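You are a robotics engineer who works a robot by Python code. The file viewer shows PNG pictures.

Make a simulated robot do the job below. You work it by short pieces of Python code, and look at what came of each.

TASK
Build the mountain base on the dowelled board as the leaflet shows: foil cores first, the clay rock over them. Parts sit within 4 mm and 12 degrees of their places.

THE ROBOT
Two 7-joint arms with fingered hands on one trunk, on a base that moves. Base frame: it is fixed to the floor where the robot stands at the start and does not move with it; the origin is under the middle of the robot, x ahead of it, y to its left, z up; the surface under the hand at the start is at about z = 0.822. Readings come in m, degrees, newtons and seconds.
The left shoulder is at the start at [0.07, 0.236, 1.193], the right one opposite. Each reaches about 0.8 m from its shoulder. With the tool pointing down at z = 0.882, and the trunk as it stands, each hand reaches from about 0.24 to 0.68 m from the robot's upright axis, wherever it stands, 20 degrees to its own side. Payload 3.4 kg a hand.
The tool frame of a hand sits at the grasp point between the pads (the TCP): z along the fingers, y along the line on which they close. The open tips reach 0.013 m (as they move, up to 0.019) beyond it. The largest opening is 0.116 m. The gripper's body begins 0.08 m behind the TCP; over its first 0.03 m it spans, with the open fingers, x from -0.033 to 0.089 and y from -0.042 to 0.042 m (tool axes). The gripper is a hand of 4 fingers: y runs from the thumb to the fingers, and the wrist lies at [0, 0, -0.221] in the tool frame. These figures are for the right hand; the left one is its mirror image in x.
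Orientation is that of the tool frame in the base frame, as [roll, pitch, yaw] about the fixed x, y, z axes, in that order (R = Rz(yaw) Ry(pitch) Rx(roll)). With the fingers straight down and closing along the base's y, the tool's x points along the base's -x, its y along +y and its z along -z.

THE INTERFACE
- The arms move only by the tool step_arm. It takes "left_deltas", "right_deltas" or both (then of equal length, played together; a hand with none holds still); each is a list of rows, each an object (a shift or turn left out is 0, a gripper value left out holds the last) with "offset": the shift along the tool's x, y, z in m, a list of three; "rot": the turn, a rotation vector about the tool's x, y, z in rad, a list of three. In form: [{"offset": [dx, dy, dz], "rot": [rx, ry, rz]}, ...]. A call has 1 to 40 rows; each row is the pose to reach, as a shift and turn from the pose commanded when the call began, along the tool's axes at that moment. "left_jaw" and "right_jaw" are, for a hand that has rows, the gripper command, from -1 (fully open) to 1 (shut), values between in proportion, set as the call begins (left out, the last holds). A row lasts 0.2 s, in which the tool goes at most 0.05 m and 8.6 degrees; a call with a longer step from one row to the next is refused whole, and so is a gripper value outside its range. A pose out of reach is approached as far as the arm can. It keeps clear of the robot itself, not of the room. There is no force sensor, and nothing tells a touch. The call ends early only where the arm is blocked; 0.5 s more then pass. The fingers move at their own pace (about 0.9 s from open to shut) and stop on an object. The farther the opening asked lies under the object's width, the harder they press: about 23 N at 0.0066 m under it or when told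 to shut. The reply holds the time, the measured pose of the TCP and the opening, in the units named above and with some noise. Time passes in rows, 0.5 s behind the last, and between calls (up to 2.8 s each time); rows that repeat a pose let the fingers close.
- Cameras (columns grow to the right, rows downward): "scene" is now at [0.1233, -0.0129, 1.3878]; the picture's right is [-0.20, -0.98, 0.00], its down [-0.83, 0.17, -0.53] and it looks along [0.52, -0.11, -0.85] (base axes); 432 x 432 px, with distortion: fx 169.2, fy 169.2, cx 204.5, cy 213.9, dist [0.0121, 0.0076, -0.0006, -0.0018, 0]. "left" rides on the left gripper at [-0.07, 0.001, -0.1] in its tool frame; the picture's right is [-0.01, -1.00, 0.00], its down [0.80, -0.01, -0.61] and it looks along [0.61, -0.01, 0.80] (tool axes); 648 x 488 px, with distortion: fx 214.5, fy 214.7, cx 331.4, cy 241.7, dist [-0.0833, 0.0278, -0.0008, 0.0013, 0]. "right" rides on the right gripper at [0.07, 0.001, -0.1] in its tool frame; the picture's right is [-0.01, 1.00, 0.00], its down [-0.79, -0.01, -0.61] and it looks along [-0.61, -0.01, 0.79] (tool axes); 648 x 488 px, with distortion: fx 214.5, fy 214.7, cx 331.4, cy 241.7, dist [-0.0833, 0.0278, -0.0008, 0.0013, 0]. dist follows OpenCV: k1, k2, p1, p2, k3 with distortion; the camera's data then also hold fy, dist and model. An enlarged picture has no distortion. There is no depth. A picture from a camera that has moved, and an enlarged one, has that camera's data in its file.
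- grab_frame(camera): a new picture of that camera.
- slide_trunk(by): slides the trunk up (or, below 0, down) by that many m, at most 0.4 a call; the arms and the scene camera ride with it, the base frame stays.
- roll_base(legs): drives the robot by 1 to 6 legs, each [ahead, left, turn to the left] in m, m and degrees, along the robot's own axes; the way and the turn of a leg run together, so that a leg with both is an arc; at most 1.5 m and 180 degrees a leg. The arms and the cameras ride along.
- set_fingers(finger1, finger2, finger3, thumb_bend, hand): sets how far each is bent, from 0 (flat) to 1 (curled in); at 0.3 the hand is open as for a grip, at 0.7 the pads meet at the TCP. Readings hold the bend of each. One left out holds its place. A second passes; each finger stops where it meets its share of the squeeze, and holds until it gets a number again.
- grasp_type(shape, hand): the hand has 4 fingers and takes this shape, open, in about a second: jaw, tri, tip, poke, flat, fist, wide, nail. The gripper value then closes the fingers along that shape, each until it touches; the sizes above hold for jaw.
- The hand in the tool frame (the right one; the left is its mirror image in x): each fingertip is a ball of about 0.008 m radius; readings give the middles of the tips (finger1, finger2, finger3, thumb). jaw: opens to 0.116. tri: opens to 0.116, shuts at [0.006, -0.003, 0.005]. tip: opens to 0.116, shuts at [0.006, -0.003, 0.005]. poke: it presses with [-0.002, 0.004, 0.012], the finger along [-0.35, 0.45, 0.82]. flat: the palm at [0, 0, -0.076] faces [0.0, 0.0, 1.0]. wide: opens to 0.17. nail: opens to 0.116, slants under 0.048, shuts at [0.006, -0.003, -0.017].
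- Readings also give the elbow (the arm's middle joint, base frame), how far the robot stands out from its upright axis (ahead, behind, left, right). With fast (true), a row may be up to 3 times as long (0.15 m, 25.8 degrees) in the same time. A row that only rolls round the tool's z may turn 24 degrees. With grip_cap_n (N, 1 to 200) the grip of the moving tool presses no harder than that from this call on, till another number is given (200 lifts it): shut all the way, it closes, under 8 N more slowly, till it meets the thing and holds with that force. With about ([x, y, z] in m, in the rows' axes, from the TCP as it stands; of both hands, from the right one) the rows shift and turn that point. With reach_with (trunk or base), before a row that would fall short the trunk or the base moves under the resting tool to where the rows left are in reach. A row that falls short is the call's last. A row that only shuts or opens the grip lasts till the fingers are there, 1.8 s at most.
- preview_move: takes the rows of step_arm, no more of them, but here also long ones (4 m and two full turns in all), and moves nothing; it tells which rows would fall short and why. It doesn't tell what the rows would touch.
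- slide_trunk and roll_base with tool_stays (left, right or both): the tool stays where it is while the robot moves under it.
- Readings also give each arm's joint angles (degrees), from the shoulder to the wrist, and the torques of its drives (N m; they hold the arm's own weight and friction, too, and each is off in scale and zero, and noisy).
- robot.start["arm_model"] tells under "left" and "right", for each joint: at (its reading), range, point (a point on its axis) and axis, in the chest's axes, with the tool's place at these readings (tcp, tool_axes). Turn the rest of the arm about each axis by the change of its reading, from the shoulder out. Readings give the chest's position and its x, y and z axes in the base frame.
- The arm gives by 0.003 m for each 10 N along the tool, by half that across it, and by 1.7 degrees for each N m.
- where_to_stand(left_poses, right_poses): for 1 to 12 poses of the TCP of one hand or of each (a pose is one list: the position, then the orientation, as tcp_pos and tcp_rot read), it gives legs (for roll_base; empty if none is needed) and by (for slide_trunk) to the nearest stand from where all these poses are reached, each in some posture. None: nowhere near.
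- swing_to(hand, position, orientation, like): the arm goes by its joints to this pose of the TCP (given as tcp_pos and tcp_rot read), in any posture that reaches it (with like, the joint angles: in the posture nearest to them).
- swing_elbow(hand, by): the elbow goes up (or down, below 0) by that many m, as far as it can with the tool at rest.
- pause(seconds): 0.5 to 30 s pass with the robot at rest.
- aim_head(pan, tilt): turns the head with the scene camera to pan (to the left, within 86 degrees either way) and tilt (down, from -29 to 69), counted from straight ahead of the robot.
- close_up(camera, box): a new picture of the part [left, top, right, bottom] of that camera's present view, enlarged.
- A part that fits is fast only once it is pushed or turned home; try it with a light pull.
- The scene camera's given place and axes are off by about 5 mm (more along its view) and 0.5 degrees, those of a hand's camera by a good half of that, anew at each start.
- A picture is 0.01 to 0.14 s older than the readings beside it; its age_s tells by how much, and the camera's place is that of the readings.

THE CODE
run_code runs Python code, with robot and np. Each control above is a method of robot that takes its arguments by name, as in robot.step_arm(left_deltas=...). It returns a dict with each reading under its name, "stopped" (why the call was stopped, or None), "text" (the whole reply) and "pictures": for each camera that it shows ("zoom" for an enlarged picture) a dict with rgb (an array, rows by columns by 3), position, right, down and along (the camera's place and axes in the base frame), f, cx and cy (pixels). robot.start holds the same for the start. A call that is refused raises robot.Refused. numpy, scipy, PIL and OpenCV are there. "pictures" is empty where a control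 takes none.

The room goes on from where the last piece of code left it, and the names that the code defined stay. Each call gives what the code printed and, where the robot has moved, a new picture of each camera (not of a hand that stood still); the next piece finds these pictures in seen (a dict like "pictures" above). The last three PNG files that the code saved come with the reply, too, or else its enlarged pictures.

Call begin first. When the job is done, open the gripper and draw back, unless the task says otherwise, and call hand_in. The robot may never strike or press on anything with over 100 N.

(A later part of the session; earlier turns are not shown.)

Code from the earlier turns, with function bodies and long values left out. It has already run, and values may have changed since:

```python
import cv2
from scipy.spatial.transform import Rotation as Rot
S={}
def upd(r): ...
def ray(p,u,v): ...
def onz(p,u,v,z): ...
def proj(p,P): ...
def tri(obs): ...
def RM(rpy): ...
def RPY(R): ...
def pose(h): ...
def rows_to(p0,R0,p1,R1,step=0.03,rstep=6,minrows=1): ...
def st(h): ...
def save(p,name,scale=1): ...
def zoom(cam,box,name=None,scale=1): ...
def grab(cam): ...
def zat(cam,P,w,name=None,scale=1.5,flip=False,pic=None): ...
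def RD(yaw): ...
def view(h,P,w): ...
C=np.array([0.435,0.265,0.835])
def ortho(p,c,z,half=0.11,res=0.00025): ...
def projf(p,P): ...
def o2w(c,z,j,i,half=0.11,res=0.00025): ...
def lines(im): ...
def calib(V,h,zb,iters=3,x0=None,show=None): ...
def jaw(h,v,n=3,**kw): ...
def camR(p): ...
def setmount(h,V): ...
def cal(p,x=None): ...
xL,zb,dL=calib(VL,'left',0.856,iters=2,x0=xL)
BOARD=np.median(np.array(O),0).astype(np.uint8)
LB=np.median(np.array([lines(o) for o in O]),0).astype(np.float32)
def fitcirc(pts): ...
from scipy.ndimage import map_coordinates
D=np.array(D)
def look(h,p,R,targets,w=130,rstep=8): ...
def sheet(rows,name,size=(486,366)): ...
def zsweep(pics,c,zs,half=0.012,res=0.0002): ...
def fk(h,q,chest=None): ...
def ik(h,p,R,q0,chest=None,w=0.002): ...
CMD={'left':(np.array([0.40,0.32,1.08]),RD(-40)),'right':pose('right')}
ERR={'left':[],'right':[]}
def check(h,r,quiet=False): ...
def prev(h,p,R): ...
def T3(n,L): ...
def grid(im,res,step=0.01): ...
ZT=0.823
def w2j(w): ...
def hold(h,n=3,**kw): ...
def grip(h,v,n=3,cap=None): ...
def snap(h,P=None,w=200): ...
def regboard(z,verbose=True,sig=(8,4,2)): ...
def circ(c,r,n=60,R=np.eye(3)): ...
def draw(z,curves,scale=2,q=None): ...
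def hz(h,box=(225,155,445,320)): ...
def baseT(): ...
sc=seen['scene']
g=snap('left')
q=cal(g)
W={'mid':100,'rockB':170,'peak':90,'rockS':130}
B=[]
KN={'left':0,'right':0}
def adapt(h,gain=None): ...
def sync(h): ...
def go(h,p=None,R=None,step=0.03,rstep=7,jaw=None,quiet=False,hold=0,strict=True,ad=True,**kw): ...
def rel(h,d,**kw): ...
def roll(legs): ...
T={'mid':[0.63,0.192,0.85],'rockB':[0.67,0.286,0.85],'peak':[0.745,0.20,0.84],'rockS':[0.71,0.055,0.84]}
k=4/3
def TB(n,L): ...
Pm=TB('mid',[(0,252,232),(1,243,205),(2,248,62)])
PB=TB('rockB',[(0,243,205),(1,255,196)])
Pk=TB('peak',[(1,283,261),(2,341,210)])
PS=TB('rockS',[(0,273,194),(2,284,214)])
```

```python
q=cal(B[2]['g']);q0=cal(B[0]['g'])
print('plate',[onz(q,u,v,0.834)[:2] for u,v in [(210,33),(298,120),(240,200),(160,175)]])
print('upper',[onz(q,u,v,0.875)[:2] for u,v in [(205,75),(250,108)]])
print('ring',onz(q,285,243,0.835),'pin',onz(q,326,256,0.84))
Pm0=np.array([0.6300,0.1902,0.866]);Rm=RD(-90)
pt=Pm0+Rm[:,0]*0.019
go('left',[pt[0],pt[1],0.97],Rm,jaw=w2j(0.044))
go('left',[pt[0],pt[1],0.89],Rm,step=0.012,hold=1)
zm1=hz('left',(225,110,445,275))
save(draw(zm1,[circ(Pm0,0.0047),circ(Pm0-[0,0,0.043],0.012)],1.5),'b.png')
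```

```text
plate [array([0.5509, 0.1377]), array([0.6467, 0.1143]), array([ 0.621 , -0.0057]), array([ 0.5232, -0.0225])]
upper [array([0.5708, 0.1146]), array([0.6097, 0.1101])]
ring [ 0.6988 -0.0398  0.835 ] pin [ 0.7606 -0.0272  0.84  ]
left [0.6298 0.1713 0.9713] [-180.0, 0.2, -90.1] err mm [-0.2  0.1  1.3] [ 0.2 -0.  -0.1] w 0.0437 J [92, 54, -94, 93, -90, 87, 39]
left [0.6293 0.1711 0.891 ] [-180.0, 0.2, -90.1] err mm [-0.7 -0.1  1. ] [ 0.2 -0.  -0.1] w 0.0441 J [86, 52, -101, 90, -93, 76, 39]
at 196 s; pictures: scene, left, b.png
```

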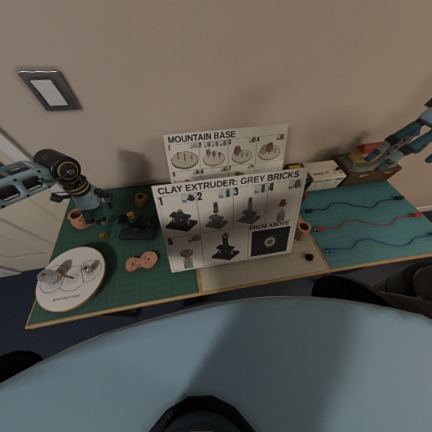

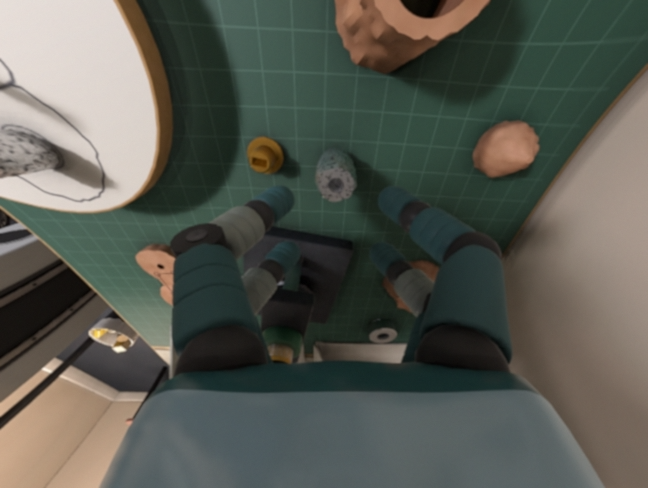

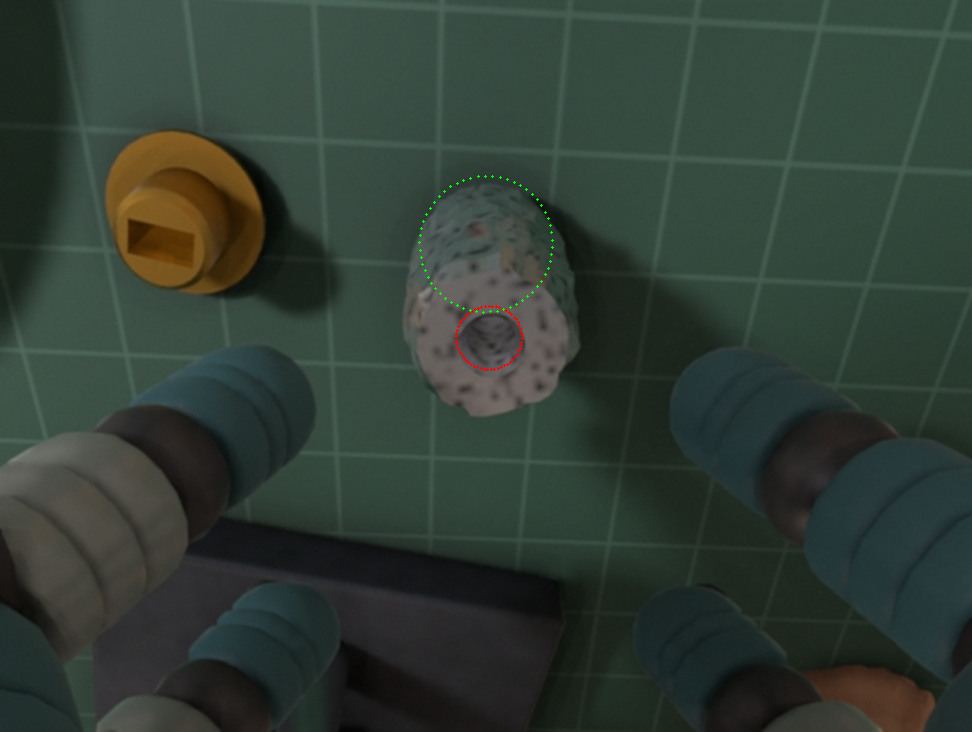

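```python
e=onz(cal(zm1),490/1.5,344/1.5,0.866);print(e)
Pm1=0.5*(e+Pm0);pt=Pm1+Rm[:,0]*0.019
go('left',[pt[0],pt[1],0.858],Rm,step=0.006,hold=1);zm2=hz('left',(225,130,445,295))
r=grip('left',w2j(0.031),2,cap=7)
r=grip('left',1,7,cap=7);zm3=hz('left',(225,130,445,295))
sheet([[zm2,zm3]],'a.png',(810,610))
```

```text
[0.6302 0.1893 0.866 ]
left [0.631  0.1715 0.8575] [-180.0, 0.2, -90.1] err mm [ 0.9  0.8 -0.5] [ 0.2 -0.  -0.1] w 0.0441 J [83, 50, -102, 88, -94, 72, 39]
w 0.0302 bend [0.6, 0.6, 0.6, 0.59] tips [[-18.3, 22.6, 5.0], [18.7, 22.8, 5.2], [18.5, -23.0, 5.4], [-18.6, -24.1, 5.1]]
w 0.0162 bend [0.62, 0.71, 0.71, 0.62] tips [[-18.8, 20.7, 4.1], [19.0, 6.1, 4.0], [19.9, -5.6, 4.6], [-18.8, -19.5, 3.6]]
at 201 s; pictures: scene, left, a.png
```

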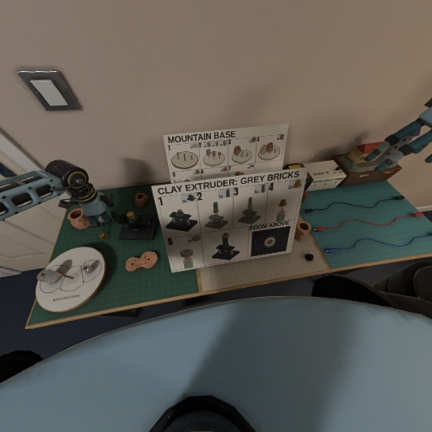

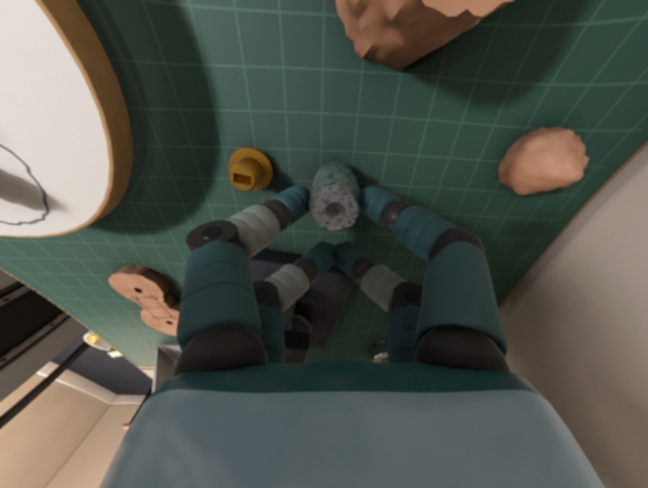

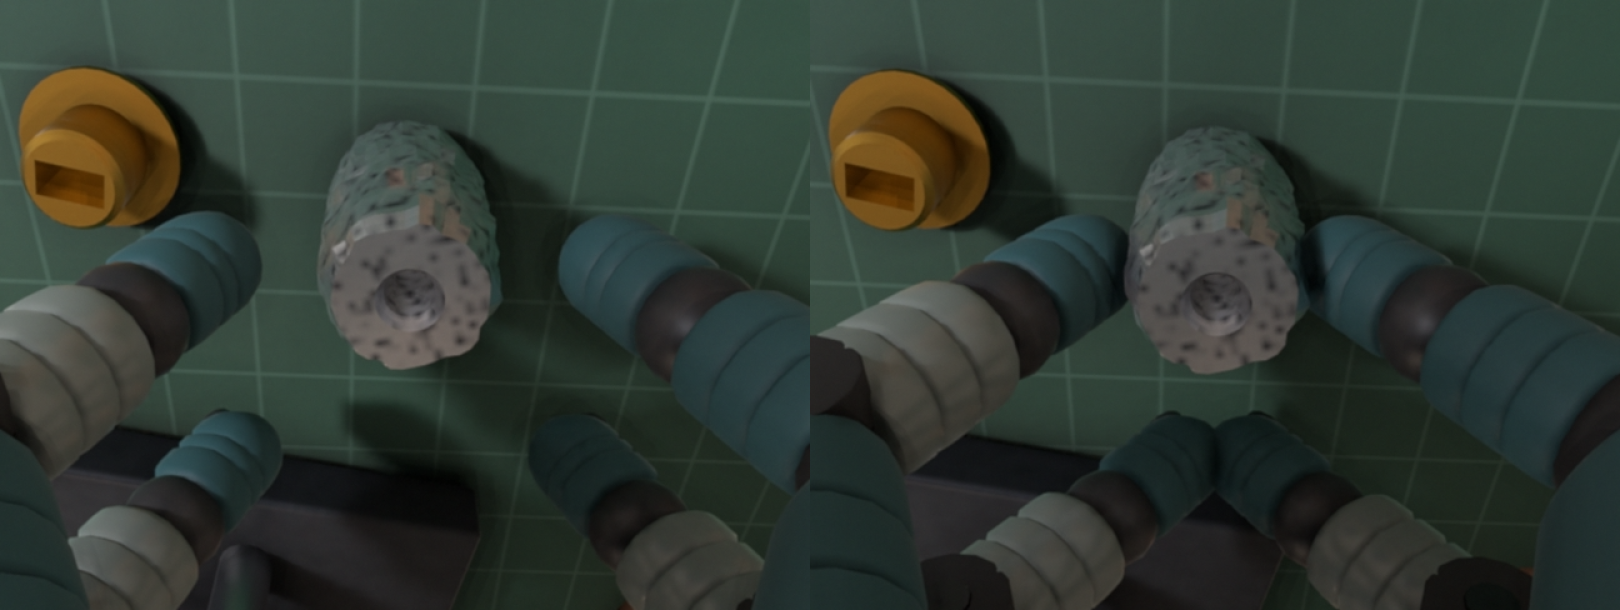

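```python
BX=(225,130,445,295)
rel('left',[0,0,0.02],step=0.005);a=hz('left',BX)
rel('left',[0,0,0.095],step=0.015)
Rp=RD(-120);pt=D[1]+Rp[:,0]*0.019
prev('left',[pt[0],pt[1],0.973],Rp)
go('left',[pt[0],pt[1],0.973],Rp,step=0.02);b=hz('left',BX)
go('left',[pt[0],pt[1],0.956],Rp,step=0.006,hold=1);c=hz('left',BX)
sheet([[zm3,a],[b,c]],'a.png',(648,488))
```

```text
left [0.6308 0.1705 0.8789] [-180.0, 0.3, -90.1] err mm [ 0.6 -0.4  1. ] [ 0.3 -0.  -0.1] w 0.0165 J [84, 51, -101, 89, -94, 75, 39]
left [0.6299 0.1709 0.9733] [-179.9, -0.3, -90.0] err mm [-0.3  0.   0.4] [-0.3 -0.1  0. ] w 0.0165 J [93, 54, -96, 93, -88, 86, 39]
every row is in reach
left [0.4217 0.2377 0.9727] [-179.7, 0.2, -119.7] err mm [-0.3 -1.7 -0.3] [ 0.  -0.4  0.3] w 0.0165 J [91, 101, -93, 140, -92, 88, 10]
left [0.4226 0.2388 0.9551] [-179.7, 0.0, -119.8] err mm [ 0.6 -0.6 -0.9] [-0.1 -0.3  0.2] w 0.0165 J [89, 101, -95, 140, -95, 86, 10]
at 208 s; pictures: scene, left, a.png
```

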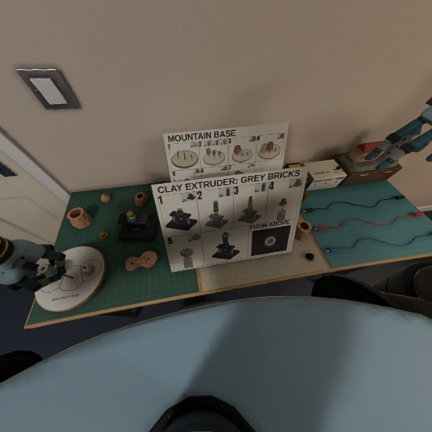

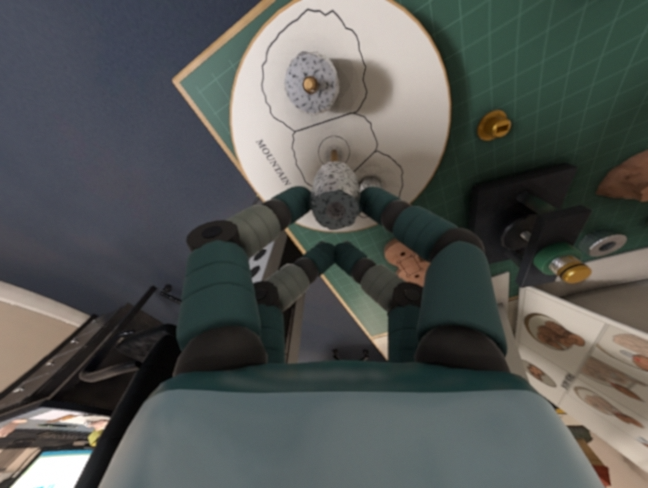

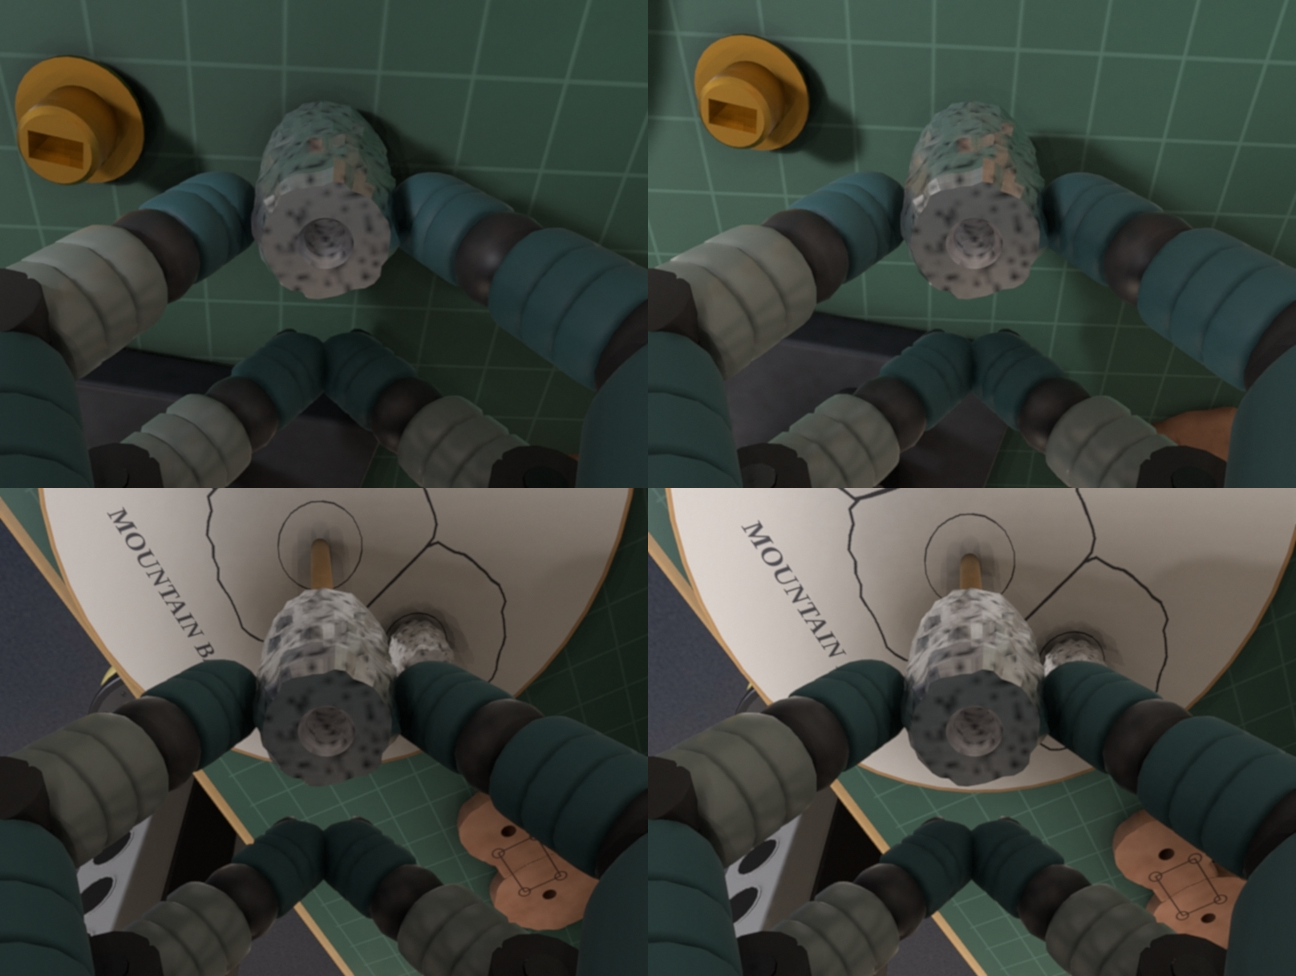

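```python
dz=np.mean([cal(z)['position'][2] for z in (zm2,zm3)])-0.866;print(dz)
for z in (b,c):
    Dn,_=regboard(z,sig=(6,3,2));q=cal(z);top=onz(q,326,243,q['position'][2]-dz);print('top',top,(top-Dn[1])*1000)
save(draw(c,[circ(top,0.0047),circ(top-[0,0,0.043],0.0115),circ(Dn[1],0.014),np.linspace(Dn[1],Dn[1]+[0,0,0.055],12)]),'a.png')
```

```text
0.0918366847336739
cc 0.87 dowel shift mm [[-0.4, -0.0], [-0.4, -0.0], [-0.3, -0.0]] yaw 0.06
top [0.4308 0.2555 0.9805] [ -0.3978  -0.34   124.658 ]
cc 0.87 dowel shift mm [[-0.2, -0.8], [-0.2, -0.9], [-0.2, -0.8]] yaw 0.01
top [0.431  0.2555 0.9634] [ -0.2991   0.4742 107.5872]
at 208 s; pictures: a.png
```

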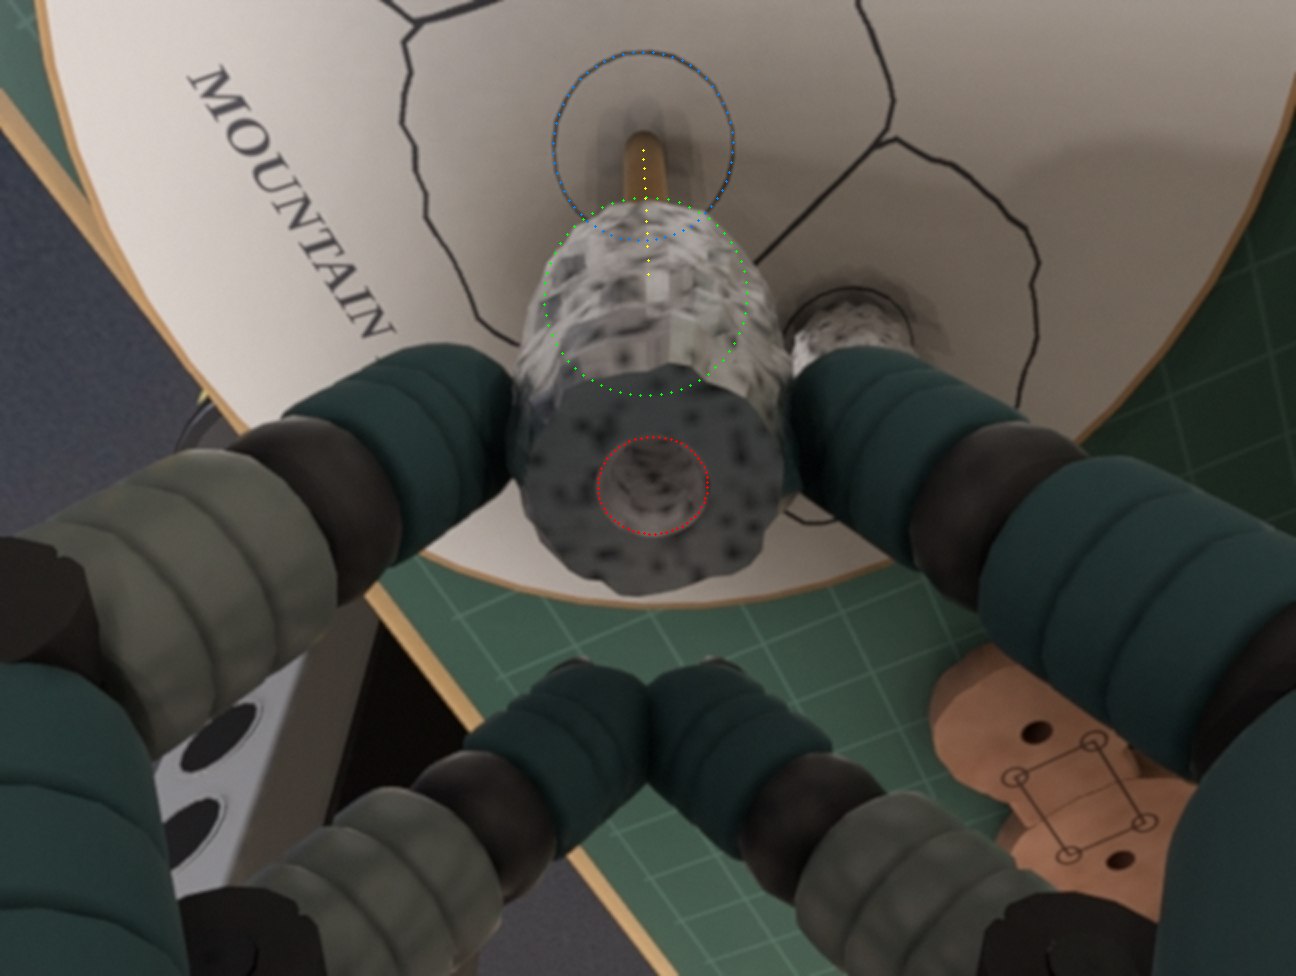

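```python
rel('left',[0.0003,-0.0002,-0.006],step=0.003);a=hz('left',BX)
rel('left',[0,0,-0.008],step=0.0015);b=hz('left',BX)
rel('left',[0,0,-0.006],step=0.0015);c=hz('left',BX)
sheet([[a,b,c]],'a.png',(648,488))
```

```text
left [0.4217 0.2392 0.9479] [-179.6, 0.0, -119.8] err mm [-0.7  0.1 -2. ] [-0.2 -0.3  0.2] w 0.0165 J [88, 100, -96, 140, -96, 84, 10]
left [0.422  0.24   0.9414] [-179.6, 0.1, -119.8] err mm [-0.4  0.9 -0.5] [-0.1 -0.4  0.2] w 0.0165 J [87, 100, -96, 140, -97, 83, 10]
left [0.4225 0.2395 0.9349] [-179.7, 0.1, -119.7] err mm [ 0.1  0.4 -1. ] [-0.  -0.3  0.3] w 0.0165 J [86, 100, -97, 139, -98, 82, 10]
at 212 s; pictures: scene, left, a.png
```

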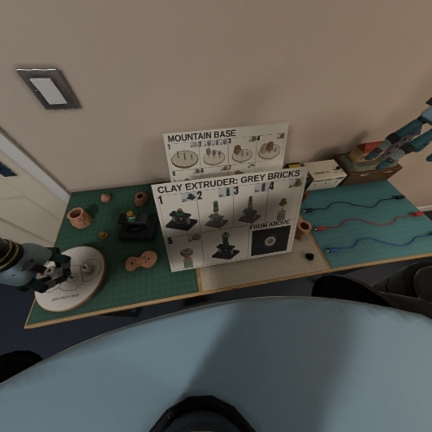

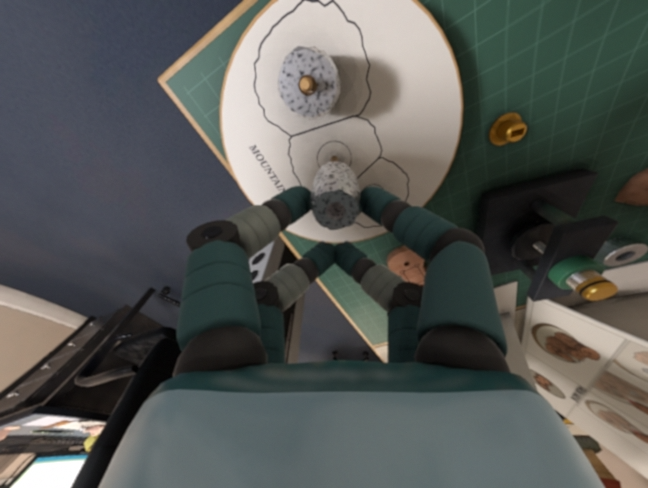

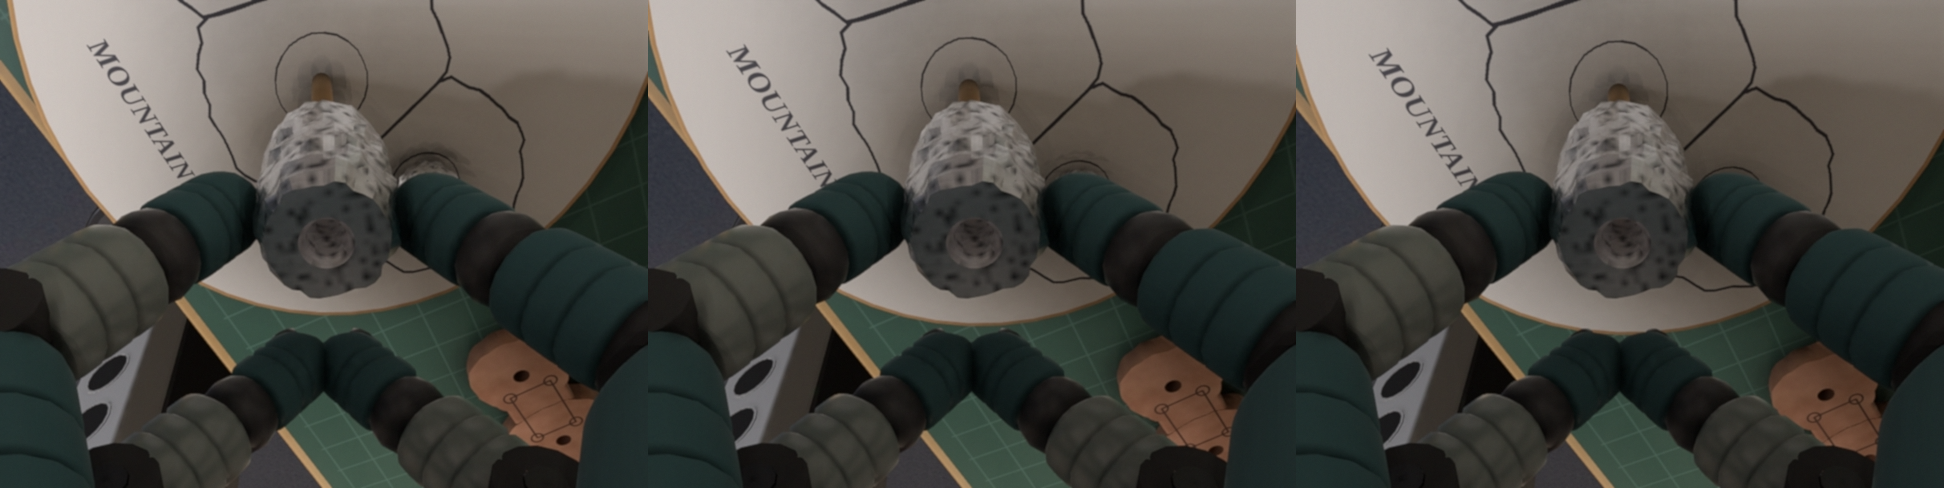

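```python
rel('left',[0,0,-0.018],step=0.003);a=hz('left',BX)
rel('left',[0,0,-0.016],step=0.003);b=hz('left',BX)
rel('left',[0,0,-0.011],step=0.0015);c=hz('left',BX)
sheet([[a,b,c]],'a.png',(648,488))
```

```text
left [0.4226 0.2392 0.9167] [-179.6, 0.0, -119.7] err mm [ 0.2  0.1 -1.2] [-0.2 -0.3  0.3] w 0.0165 J [84, 99, -99, 138, -101, 79, 11]
left [0.4222 0.2393 0.9007] [-179.7, 0.0, -119.8] err mm [-0.2  0.2 -1.2] [-0.1 -0.2  0.2] w 0.0165 J [82, 98, -100, 138, -103, 76, 11]
left [0.4205 0.2394 0.8908] [-179.7, 0.1, -119.8] err mm [-1.9  0.3 -0.1] [-0.  -0.3  0.2] w 0.0165 J [80, 97, -102, 137, -105, 74, 12]
at 217 s; pictures: scene, left, a.png
```

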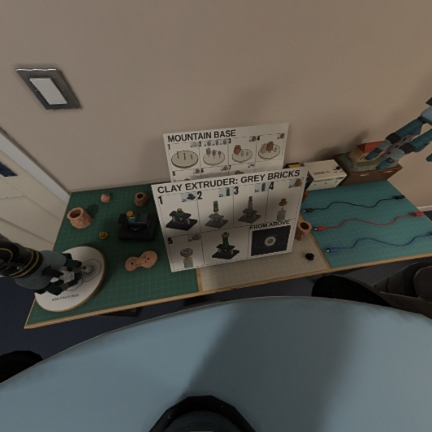

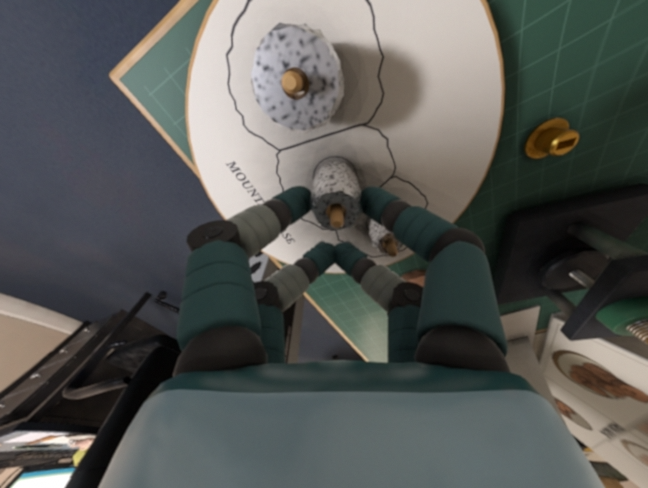

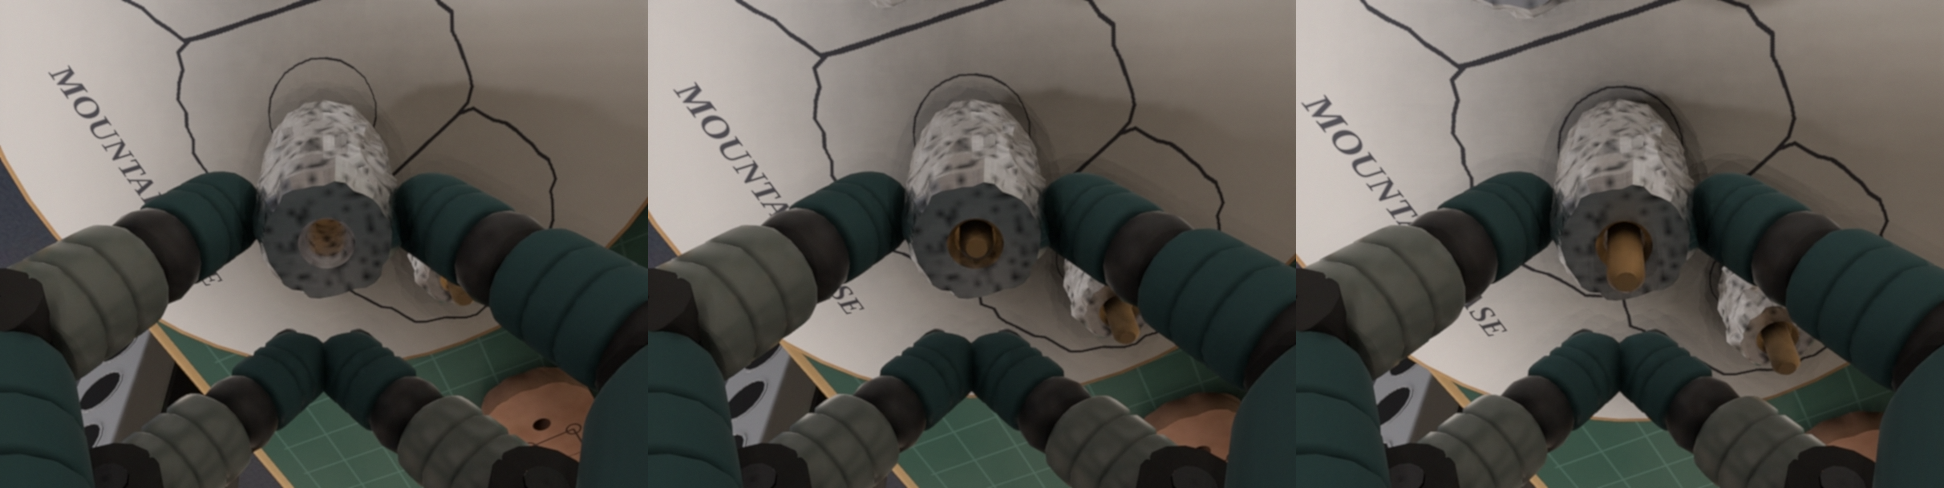

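```python
r=upd(robot.set_fingers(finger1=0.575,thumb_bend=0.575,hand='left'));print(r['left_bend'],r['left_fingertips'])
a=hz('left',BX)
rel('left',[0,0,0.07],step=0.01)
go('left',[0.47,0.26,0.99],RD(-90),jaw=-1)
z=snap('left',[C[0],C[1],zb+0.02],240);regboard(z)
sheet([[a,z]],'a.png',(648,488))
```

```text
[0.59, 0.71, 0.71, 0.57] [[-0.0186, 0.0238, 0.0039], [0.019, 0.0061, 0.004], [0.0199, -0.0056, 0.0046], [-0.019, -0.0259, 0.0042]]
left [0.4212 0.2401 0.9597] [-179.7, 0.1, -119.7] err mm [-1.2  1.  -1.2] [-0.  -0.3  0.3] w 0.038 J [86, 101, -91, 140, -94, 86, 10]
left [0.4699 0.2599 0.9883] [179.9, -0.2, -89.9] err mm [-0.1 -0.1 -1.7] [-0.2  0.1  0.1] w 0.1154 J [88, 93, -86, 128, -89, 91, 35]
cc 0.93 dowel shift mm [[0.3, -0.6], [0.3, -0.6], [0.4, -0.6]] yaw 0.02
at 221 s; pictures: scene, left, a.png
```

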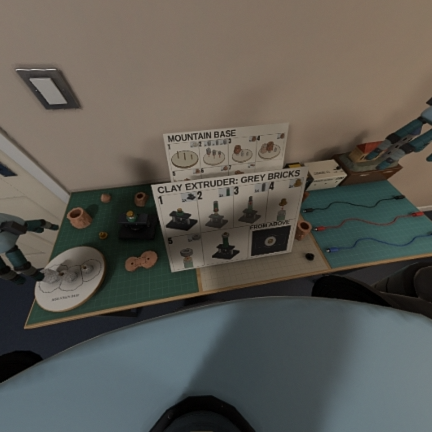

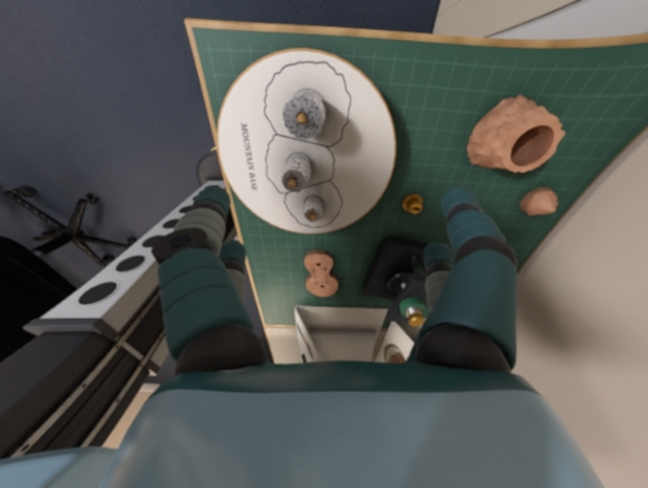

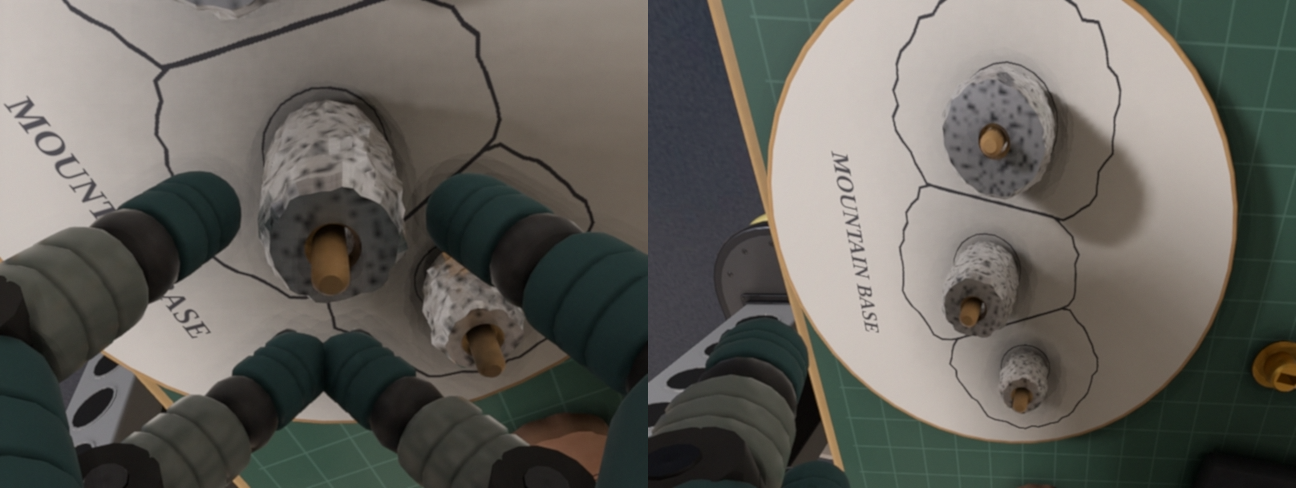

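```python
def campose(cxy,z,yaw):
    R=RD(yaw);return np.array([cxy[0],cxy[1],z])+R[:,0]*0.0695,R
cB=PB[0][:2];VB=[]
for off,yaw in [((-0.06,0.0),-60),((0.0,0.07),-90),((0.05,0.0),-140),((0.04,-0.06),-160),((-0.02,-0.06),-160)]:
    p,R=campose(cB+off,0.98,yaw)
    VB.append(look('left',p,R,{'r':[cB[0],cB[1],0.845]},190)['r'])
def claymask(im):
    f=im.astype(float);return ((f[...,0]>f[...,1]*1.12)&(f[...,0]>25)).astype(np.uint8)
def fillc(m,pt=None):
    from scipy.ndimage import binary_fill_holes,label
    m=binary_fill_holes(cv2.morphologyEx(m,cv2.MORPH_OPEN,np.ones((3,3))));l,n=label(m)
    k=l[m.shape[0]//2,m.shape[1]//2]
    if k==0:k=np.argmax(np.bincount(l.ravel())[1:])+1
    return l==k
OB=[ortho(cal(v),cB,ZT,0.06,0.00025) for v in VB]
hull=np.all([fillc(claymask(o)) for o in OB],0)
sheet([OB[:3],OB[3:]+[np.dstack([hull*255]*3).astype(np.uint8)]],'a.png',(480,480))
```

```text
left [0.6402 0.2234 0.9805] [179.7, -0.3, -59.9] err mm [-0.6 -0.7  0.5] [-0.4  0.1  0.1] w 0.1154 J [88, 58, -87, 87, -91, 90, 60]
left [0.6664 0.2859 0.9791] [179.9, -0.3, -90.1] err mm [ 0.3  1.2 -0.9] [-0.3  0.1 -0.1] w 0.1154 J [88, 56, -87, 74, -91, 91, 17]
left [0.6627 0.2398 0.9802] [-180.0, 0.1, -139.8] err mm [-0.2  0.2  0.2] [ 0.1 -0.1  0.2] w 0.1154 J [87, 54, -86, 80, -92, 91, -25]
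left [0.6402 0.2012 0.9799] [-179.8, -0.1, -160.1] err mm [-0.6  0.7 -0.1] [-0.2  0.  -0.1] w 0.1154 J [88, 56, -88, 89, -91, 90, -37]
left [0.581  0.2012 0.9799] [-179.8, 0.0, -160.0] err mm [ 0.2  0.7 -0.1] [-0.2 -0.1  0. ] w 0.1154 J [88, 66, -87, 106, -91, 90, -30]
at 231 s; pictures: scene, left, a.png
```

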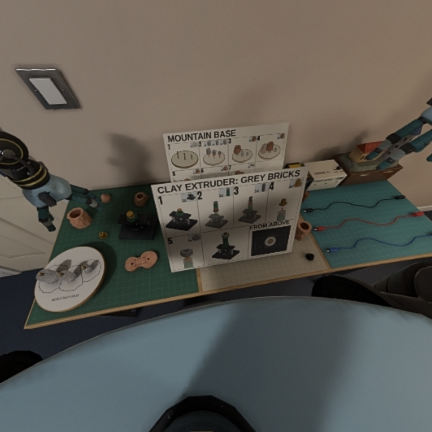

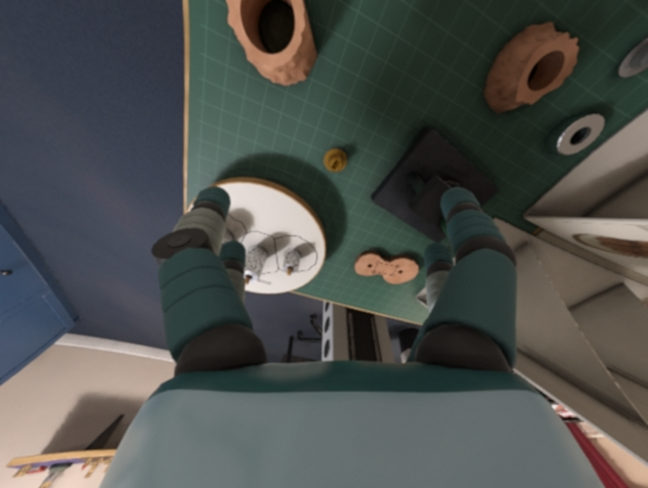

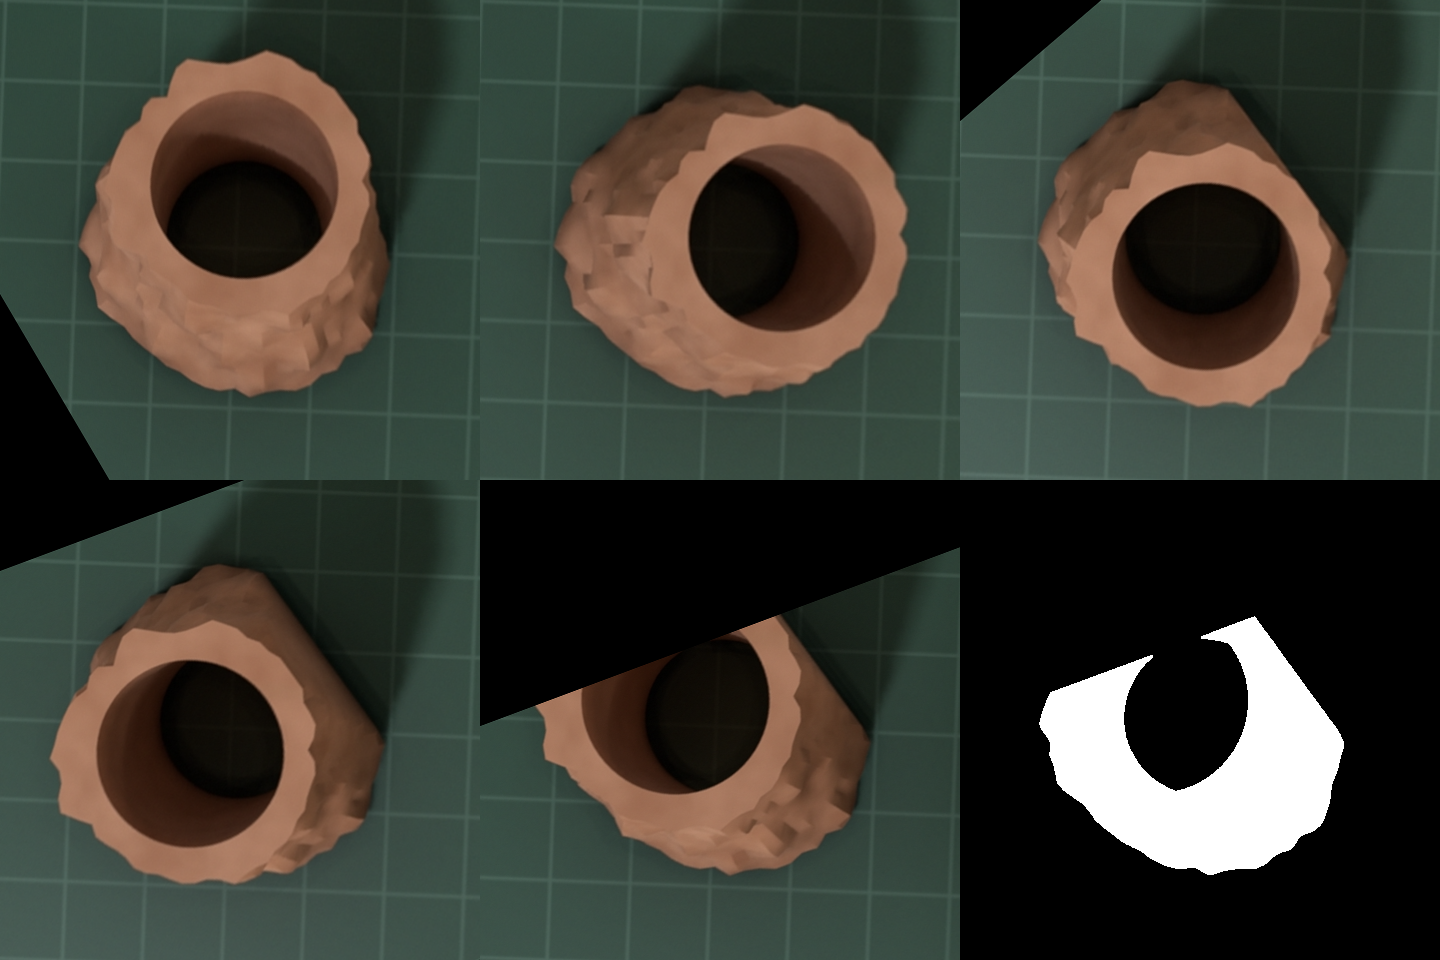

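```python
def borefit(v,c,z,r0,span=0.003,q=None):
    q=q or cal(v);g=cv2.GaussianBlur(v['rgb'][...,0].astype(np.float32),(0,0),1.2);c=np.array(c[:2],float)
    for it in range(3):
        pts=[]
        for a in np.linspace(0,2*np.pi,72,endpoint=False):
            rr=np.arange(r0-span,r0+span,0.00005);P=np.stack([c[0]+rr*np.cos(a),c[1]+rr*np.sin(a),0*rr+z],1);uv=projf(q,P)
            if uv.min()<1 or uv[:,1].max()>g.shape[0]-2 or uv[:,0].max()>g.shape[1]-2: continue
            s=map_coordinates(g,[uv[:,1],uv[:,0]],order=3);d=np.gradient(s);k=d.argmax();pts.append(P[k,:2])
        f,e=fitcirc(pts);c=f[:2];r0=f[2];span=max(0.001,span/2)
    return c,r0,e
def bore3(V,c,z,r0):
    obs=[]
    for v in V:
        cc,r,e=borefit(v,c,z,r0);uv=projf(cal(v),[cc[0],cc[1],z])[0];obs.append((cal(v),*uv));print('  ',cc,round(r*2000,1),round(e*1000,2))
    return tri(obs)
PB1=bore3(VB[:4]+[B[0]['rockB'],B[1]['rockB']],cB,0.8684,0.0192);print(PB1);PB1=PB1[0]
ANG=np.radians(np.arange(0,360,1.0))
def polar_mask(m,half,res,off=(0,0)):
    out=[]
    for a in ANG:
        rr=np.arange(0.005,half-0.004,0.0001);i=(half-off[0]-rr*np.cos(a))/res;j=(half-off[1]-rr*np.sin(a))/res
        s=map_coordinates(m.astype(np.float32),[i,j],order=1);k=np.nonzero(s>0.5)[0];out.append(rr[k[-1]] if len(k) else np.nan)
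    return np.array(out)
PO=[]
_b=cv2.GaussianBlur(LB,(0,0),1)
for d in D:
    out=[]
    for a in ANG:
        rr=np.arange(0.0205,0.046,0.0001);i=(C[0]+0.11-d[0]-rr*np.cos(a))/0.00025;j=(C[1]+0.11-d[1]-rr*np.sin(a))/0.00025
        s=map_coordinates(_b,[i,j],order=1);k=np.nonzero(s>0.13)[0]
        if len(k)==0: out.append(np.nan);continue
        k0=k[0];out.append(rr[k0+np.argmax(s[k0:k0+12])])
    out=np.array(out);ok=~np.isnan(out);PO.append(np.interp(np.arange(360),np.arange(360)[ok],out[ok],period=360))
def footprint(V,c,zz=ZT):
    ms=[]
    for v in V:
        o=ortho(cal(v),c,zz,0.06,0.00025);ms.append(fillc(claymask(o)|(o.sum(2)==0).astype(np.uint8)))
    return polar_mask(np.all(ms,0),0.06,0.00025)
def matchrot(pr,po):
    e=[np.nanmean(np.minimum(np.abs((np.roll(pr,s)-po)-np.nanmedian(np.roll(pr,s)-po)),0.004)) for s in range(360)]
    o=np.argsort(e);far=[s for s in o if abs((s-o[0]+180)%360-180)>20][0]
    print('turn',(o[0]+180)%360-180,'err mm',round(e[o[0]]*1000,2),'| next',(far+180)%360-180,round(e[far]*1000,2),'bias',np.nanmedian(np.roll(pr,o[0])-po));return (o[0]+180)%360-180
fB=footprint(VB[:4],PB1);tB=matchrot(fB,PO[0])
def pol(c,r,rot=0): return np.stack([c[0]+r*np.cos(ANG+np.radians(rot)),c[1]+r*np.sin(ANG+np.radians(rot)),0*r+c[2]],1)
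def ondraw(im,c,half,res,curves):
    im=im.copy();cols=[(255,0,0),(0,255,0),(0,128,255),(255,255,0),(255,0,255),(0,255,255)]
    for k,P in enumerate(curves):
        for p in P:
            if np.isfinite(p).all(): cv2.circle(im,(int(round((c[1]+half-p[1])/res)),int(round((c[0]+half-p[0])/res))),1,cols[k%6],-1)
    return im
sheet([[ondraw(BOARD,C,0.11,0.00025,[pol(D[0],fB,tB)[::2],pol(D[1],PO[1])[::4],pol(D[2],PO[2])[::4]]),grid(ortho(cal(VB[2]),PB1,PB1[2],0.05,0.000125),0.000125)]],'a.png',(800,800))
```

```text
[0.6663 0.2833] 38.6 0.03
   [0.666  0.2843] 38.4 0.03
   [0.6671 0.2836] 38.5 0.02
   [0.6661 0.2847] 38.5 0.03
   [0.6661 0.283 ] 38.6 0.03
   [0.6673 0.2843] 38.7 0.04
(array([0.6665, 0.2838, 0.8689]), array([0.0006, 0.0008, 0.0008, 0.0007, 0.0009, 0.0007]))
turn -49 err mm 0.34 | next -28 1.73 bias -0.001599999999999789
at 231 s; pictures: a.png
```

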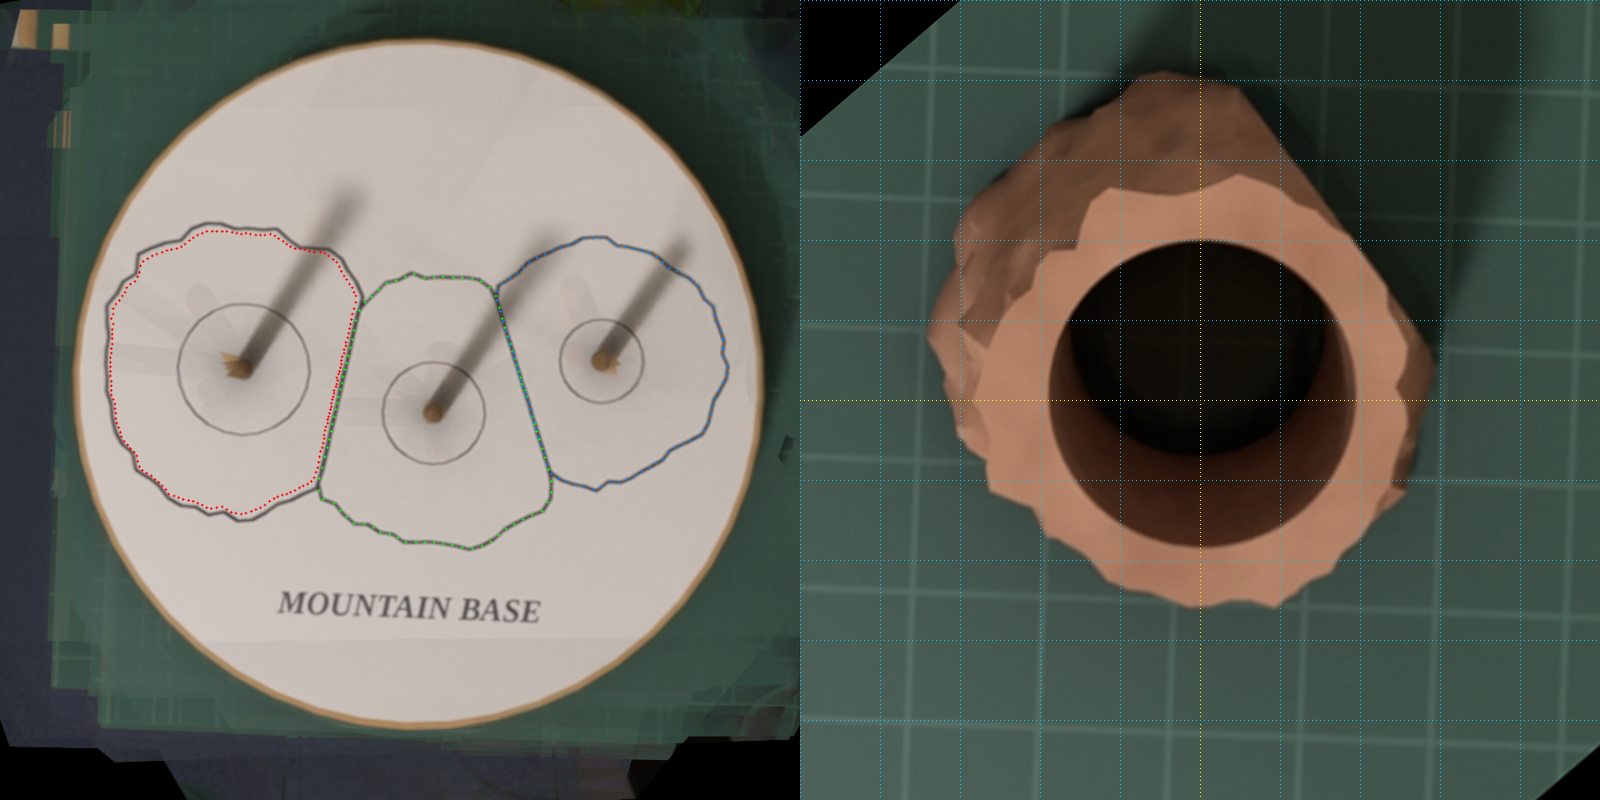

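```python
RB=RD(-54.7);BX=(205,130,465,326)
go('left',[PB1[0],PB1[1],0.97],RB,jaw=w2j(0.076))
go('left',[PB1[0],PB1[1],0.89],RB,step=0.015)
go('left',[PB1[0],PB1[1],0.859],RB,step=0.006,hold=1);zB0=hz('left',BX)
print(borefit(zB0,PB1,PB1[2],0.0192))
r=grip('left',w2j(0.058),3,cap=7);a=hz('left',BX)
r=grip('left',1,7,cap=7);zB1=hz('left',BX)
print(borefit(zB1,PB1,PB1[2],0.0192))
sheet([[zB0,a,zB1]],'a.png',(648,488))
```

```text
left [0.6657 0.2838 0.9692] [-180.0, 0.0, -54.7] err mm [-0.8 -0.  -0.8] [ 0. -0.  0.] w 0.0777 J [86, 56, -87, 74, -92, 90, 53]
left [0.6669 0.2833 0.8897] [-180.0, 0.1, -54.8] err mm [ 0.4 -0.5 -0.3] [ 0.1  0.1 -0.1] w 0.0777 J [82, 54, -94, 70, -91, 78, 52]
left [0.6679 0.2847 0.8587] [-180.0, 0.1, -54.8] err mm [ 1.4  0.9 -0.3] [ 0.1  0.1 -0.1] w 0.0777 J [78, 52, -94, 68, -92, 75, 51]
(array([0.667 , 0.2838]), np.float64(0.019193921225323866), np.float64(2.4010596730688726e-05))
w 0.0572 bend [0.5, 0.5, 0.5, 0.5] tips [[-18.8, 36.5, 5.1], [19.1, 36.1, 3.3], [19.1, -36.7, 4.8], [-19.0, -36.9, 4.8]]
w 0.0461 bend [0.53, 0.54, 0.54, 0.54] tips [[-19.1, 32.1, 4.4], [18.8, 31.4, 5.0], [18.8, -31.1, 5.0], [-19.1, -31.1, 4.8]]
(array([0.6669, 0.2837]), np.float64(0.019190967225631402), np.float64(2.3477973838401452e-05))
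at 242 s; pictures: scene, left, a.png
```

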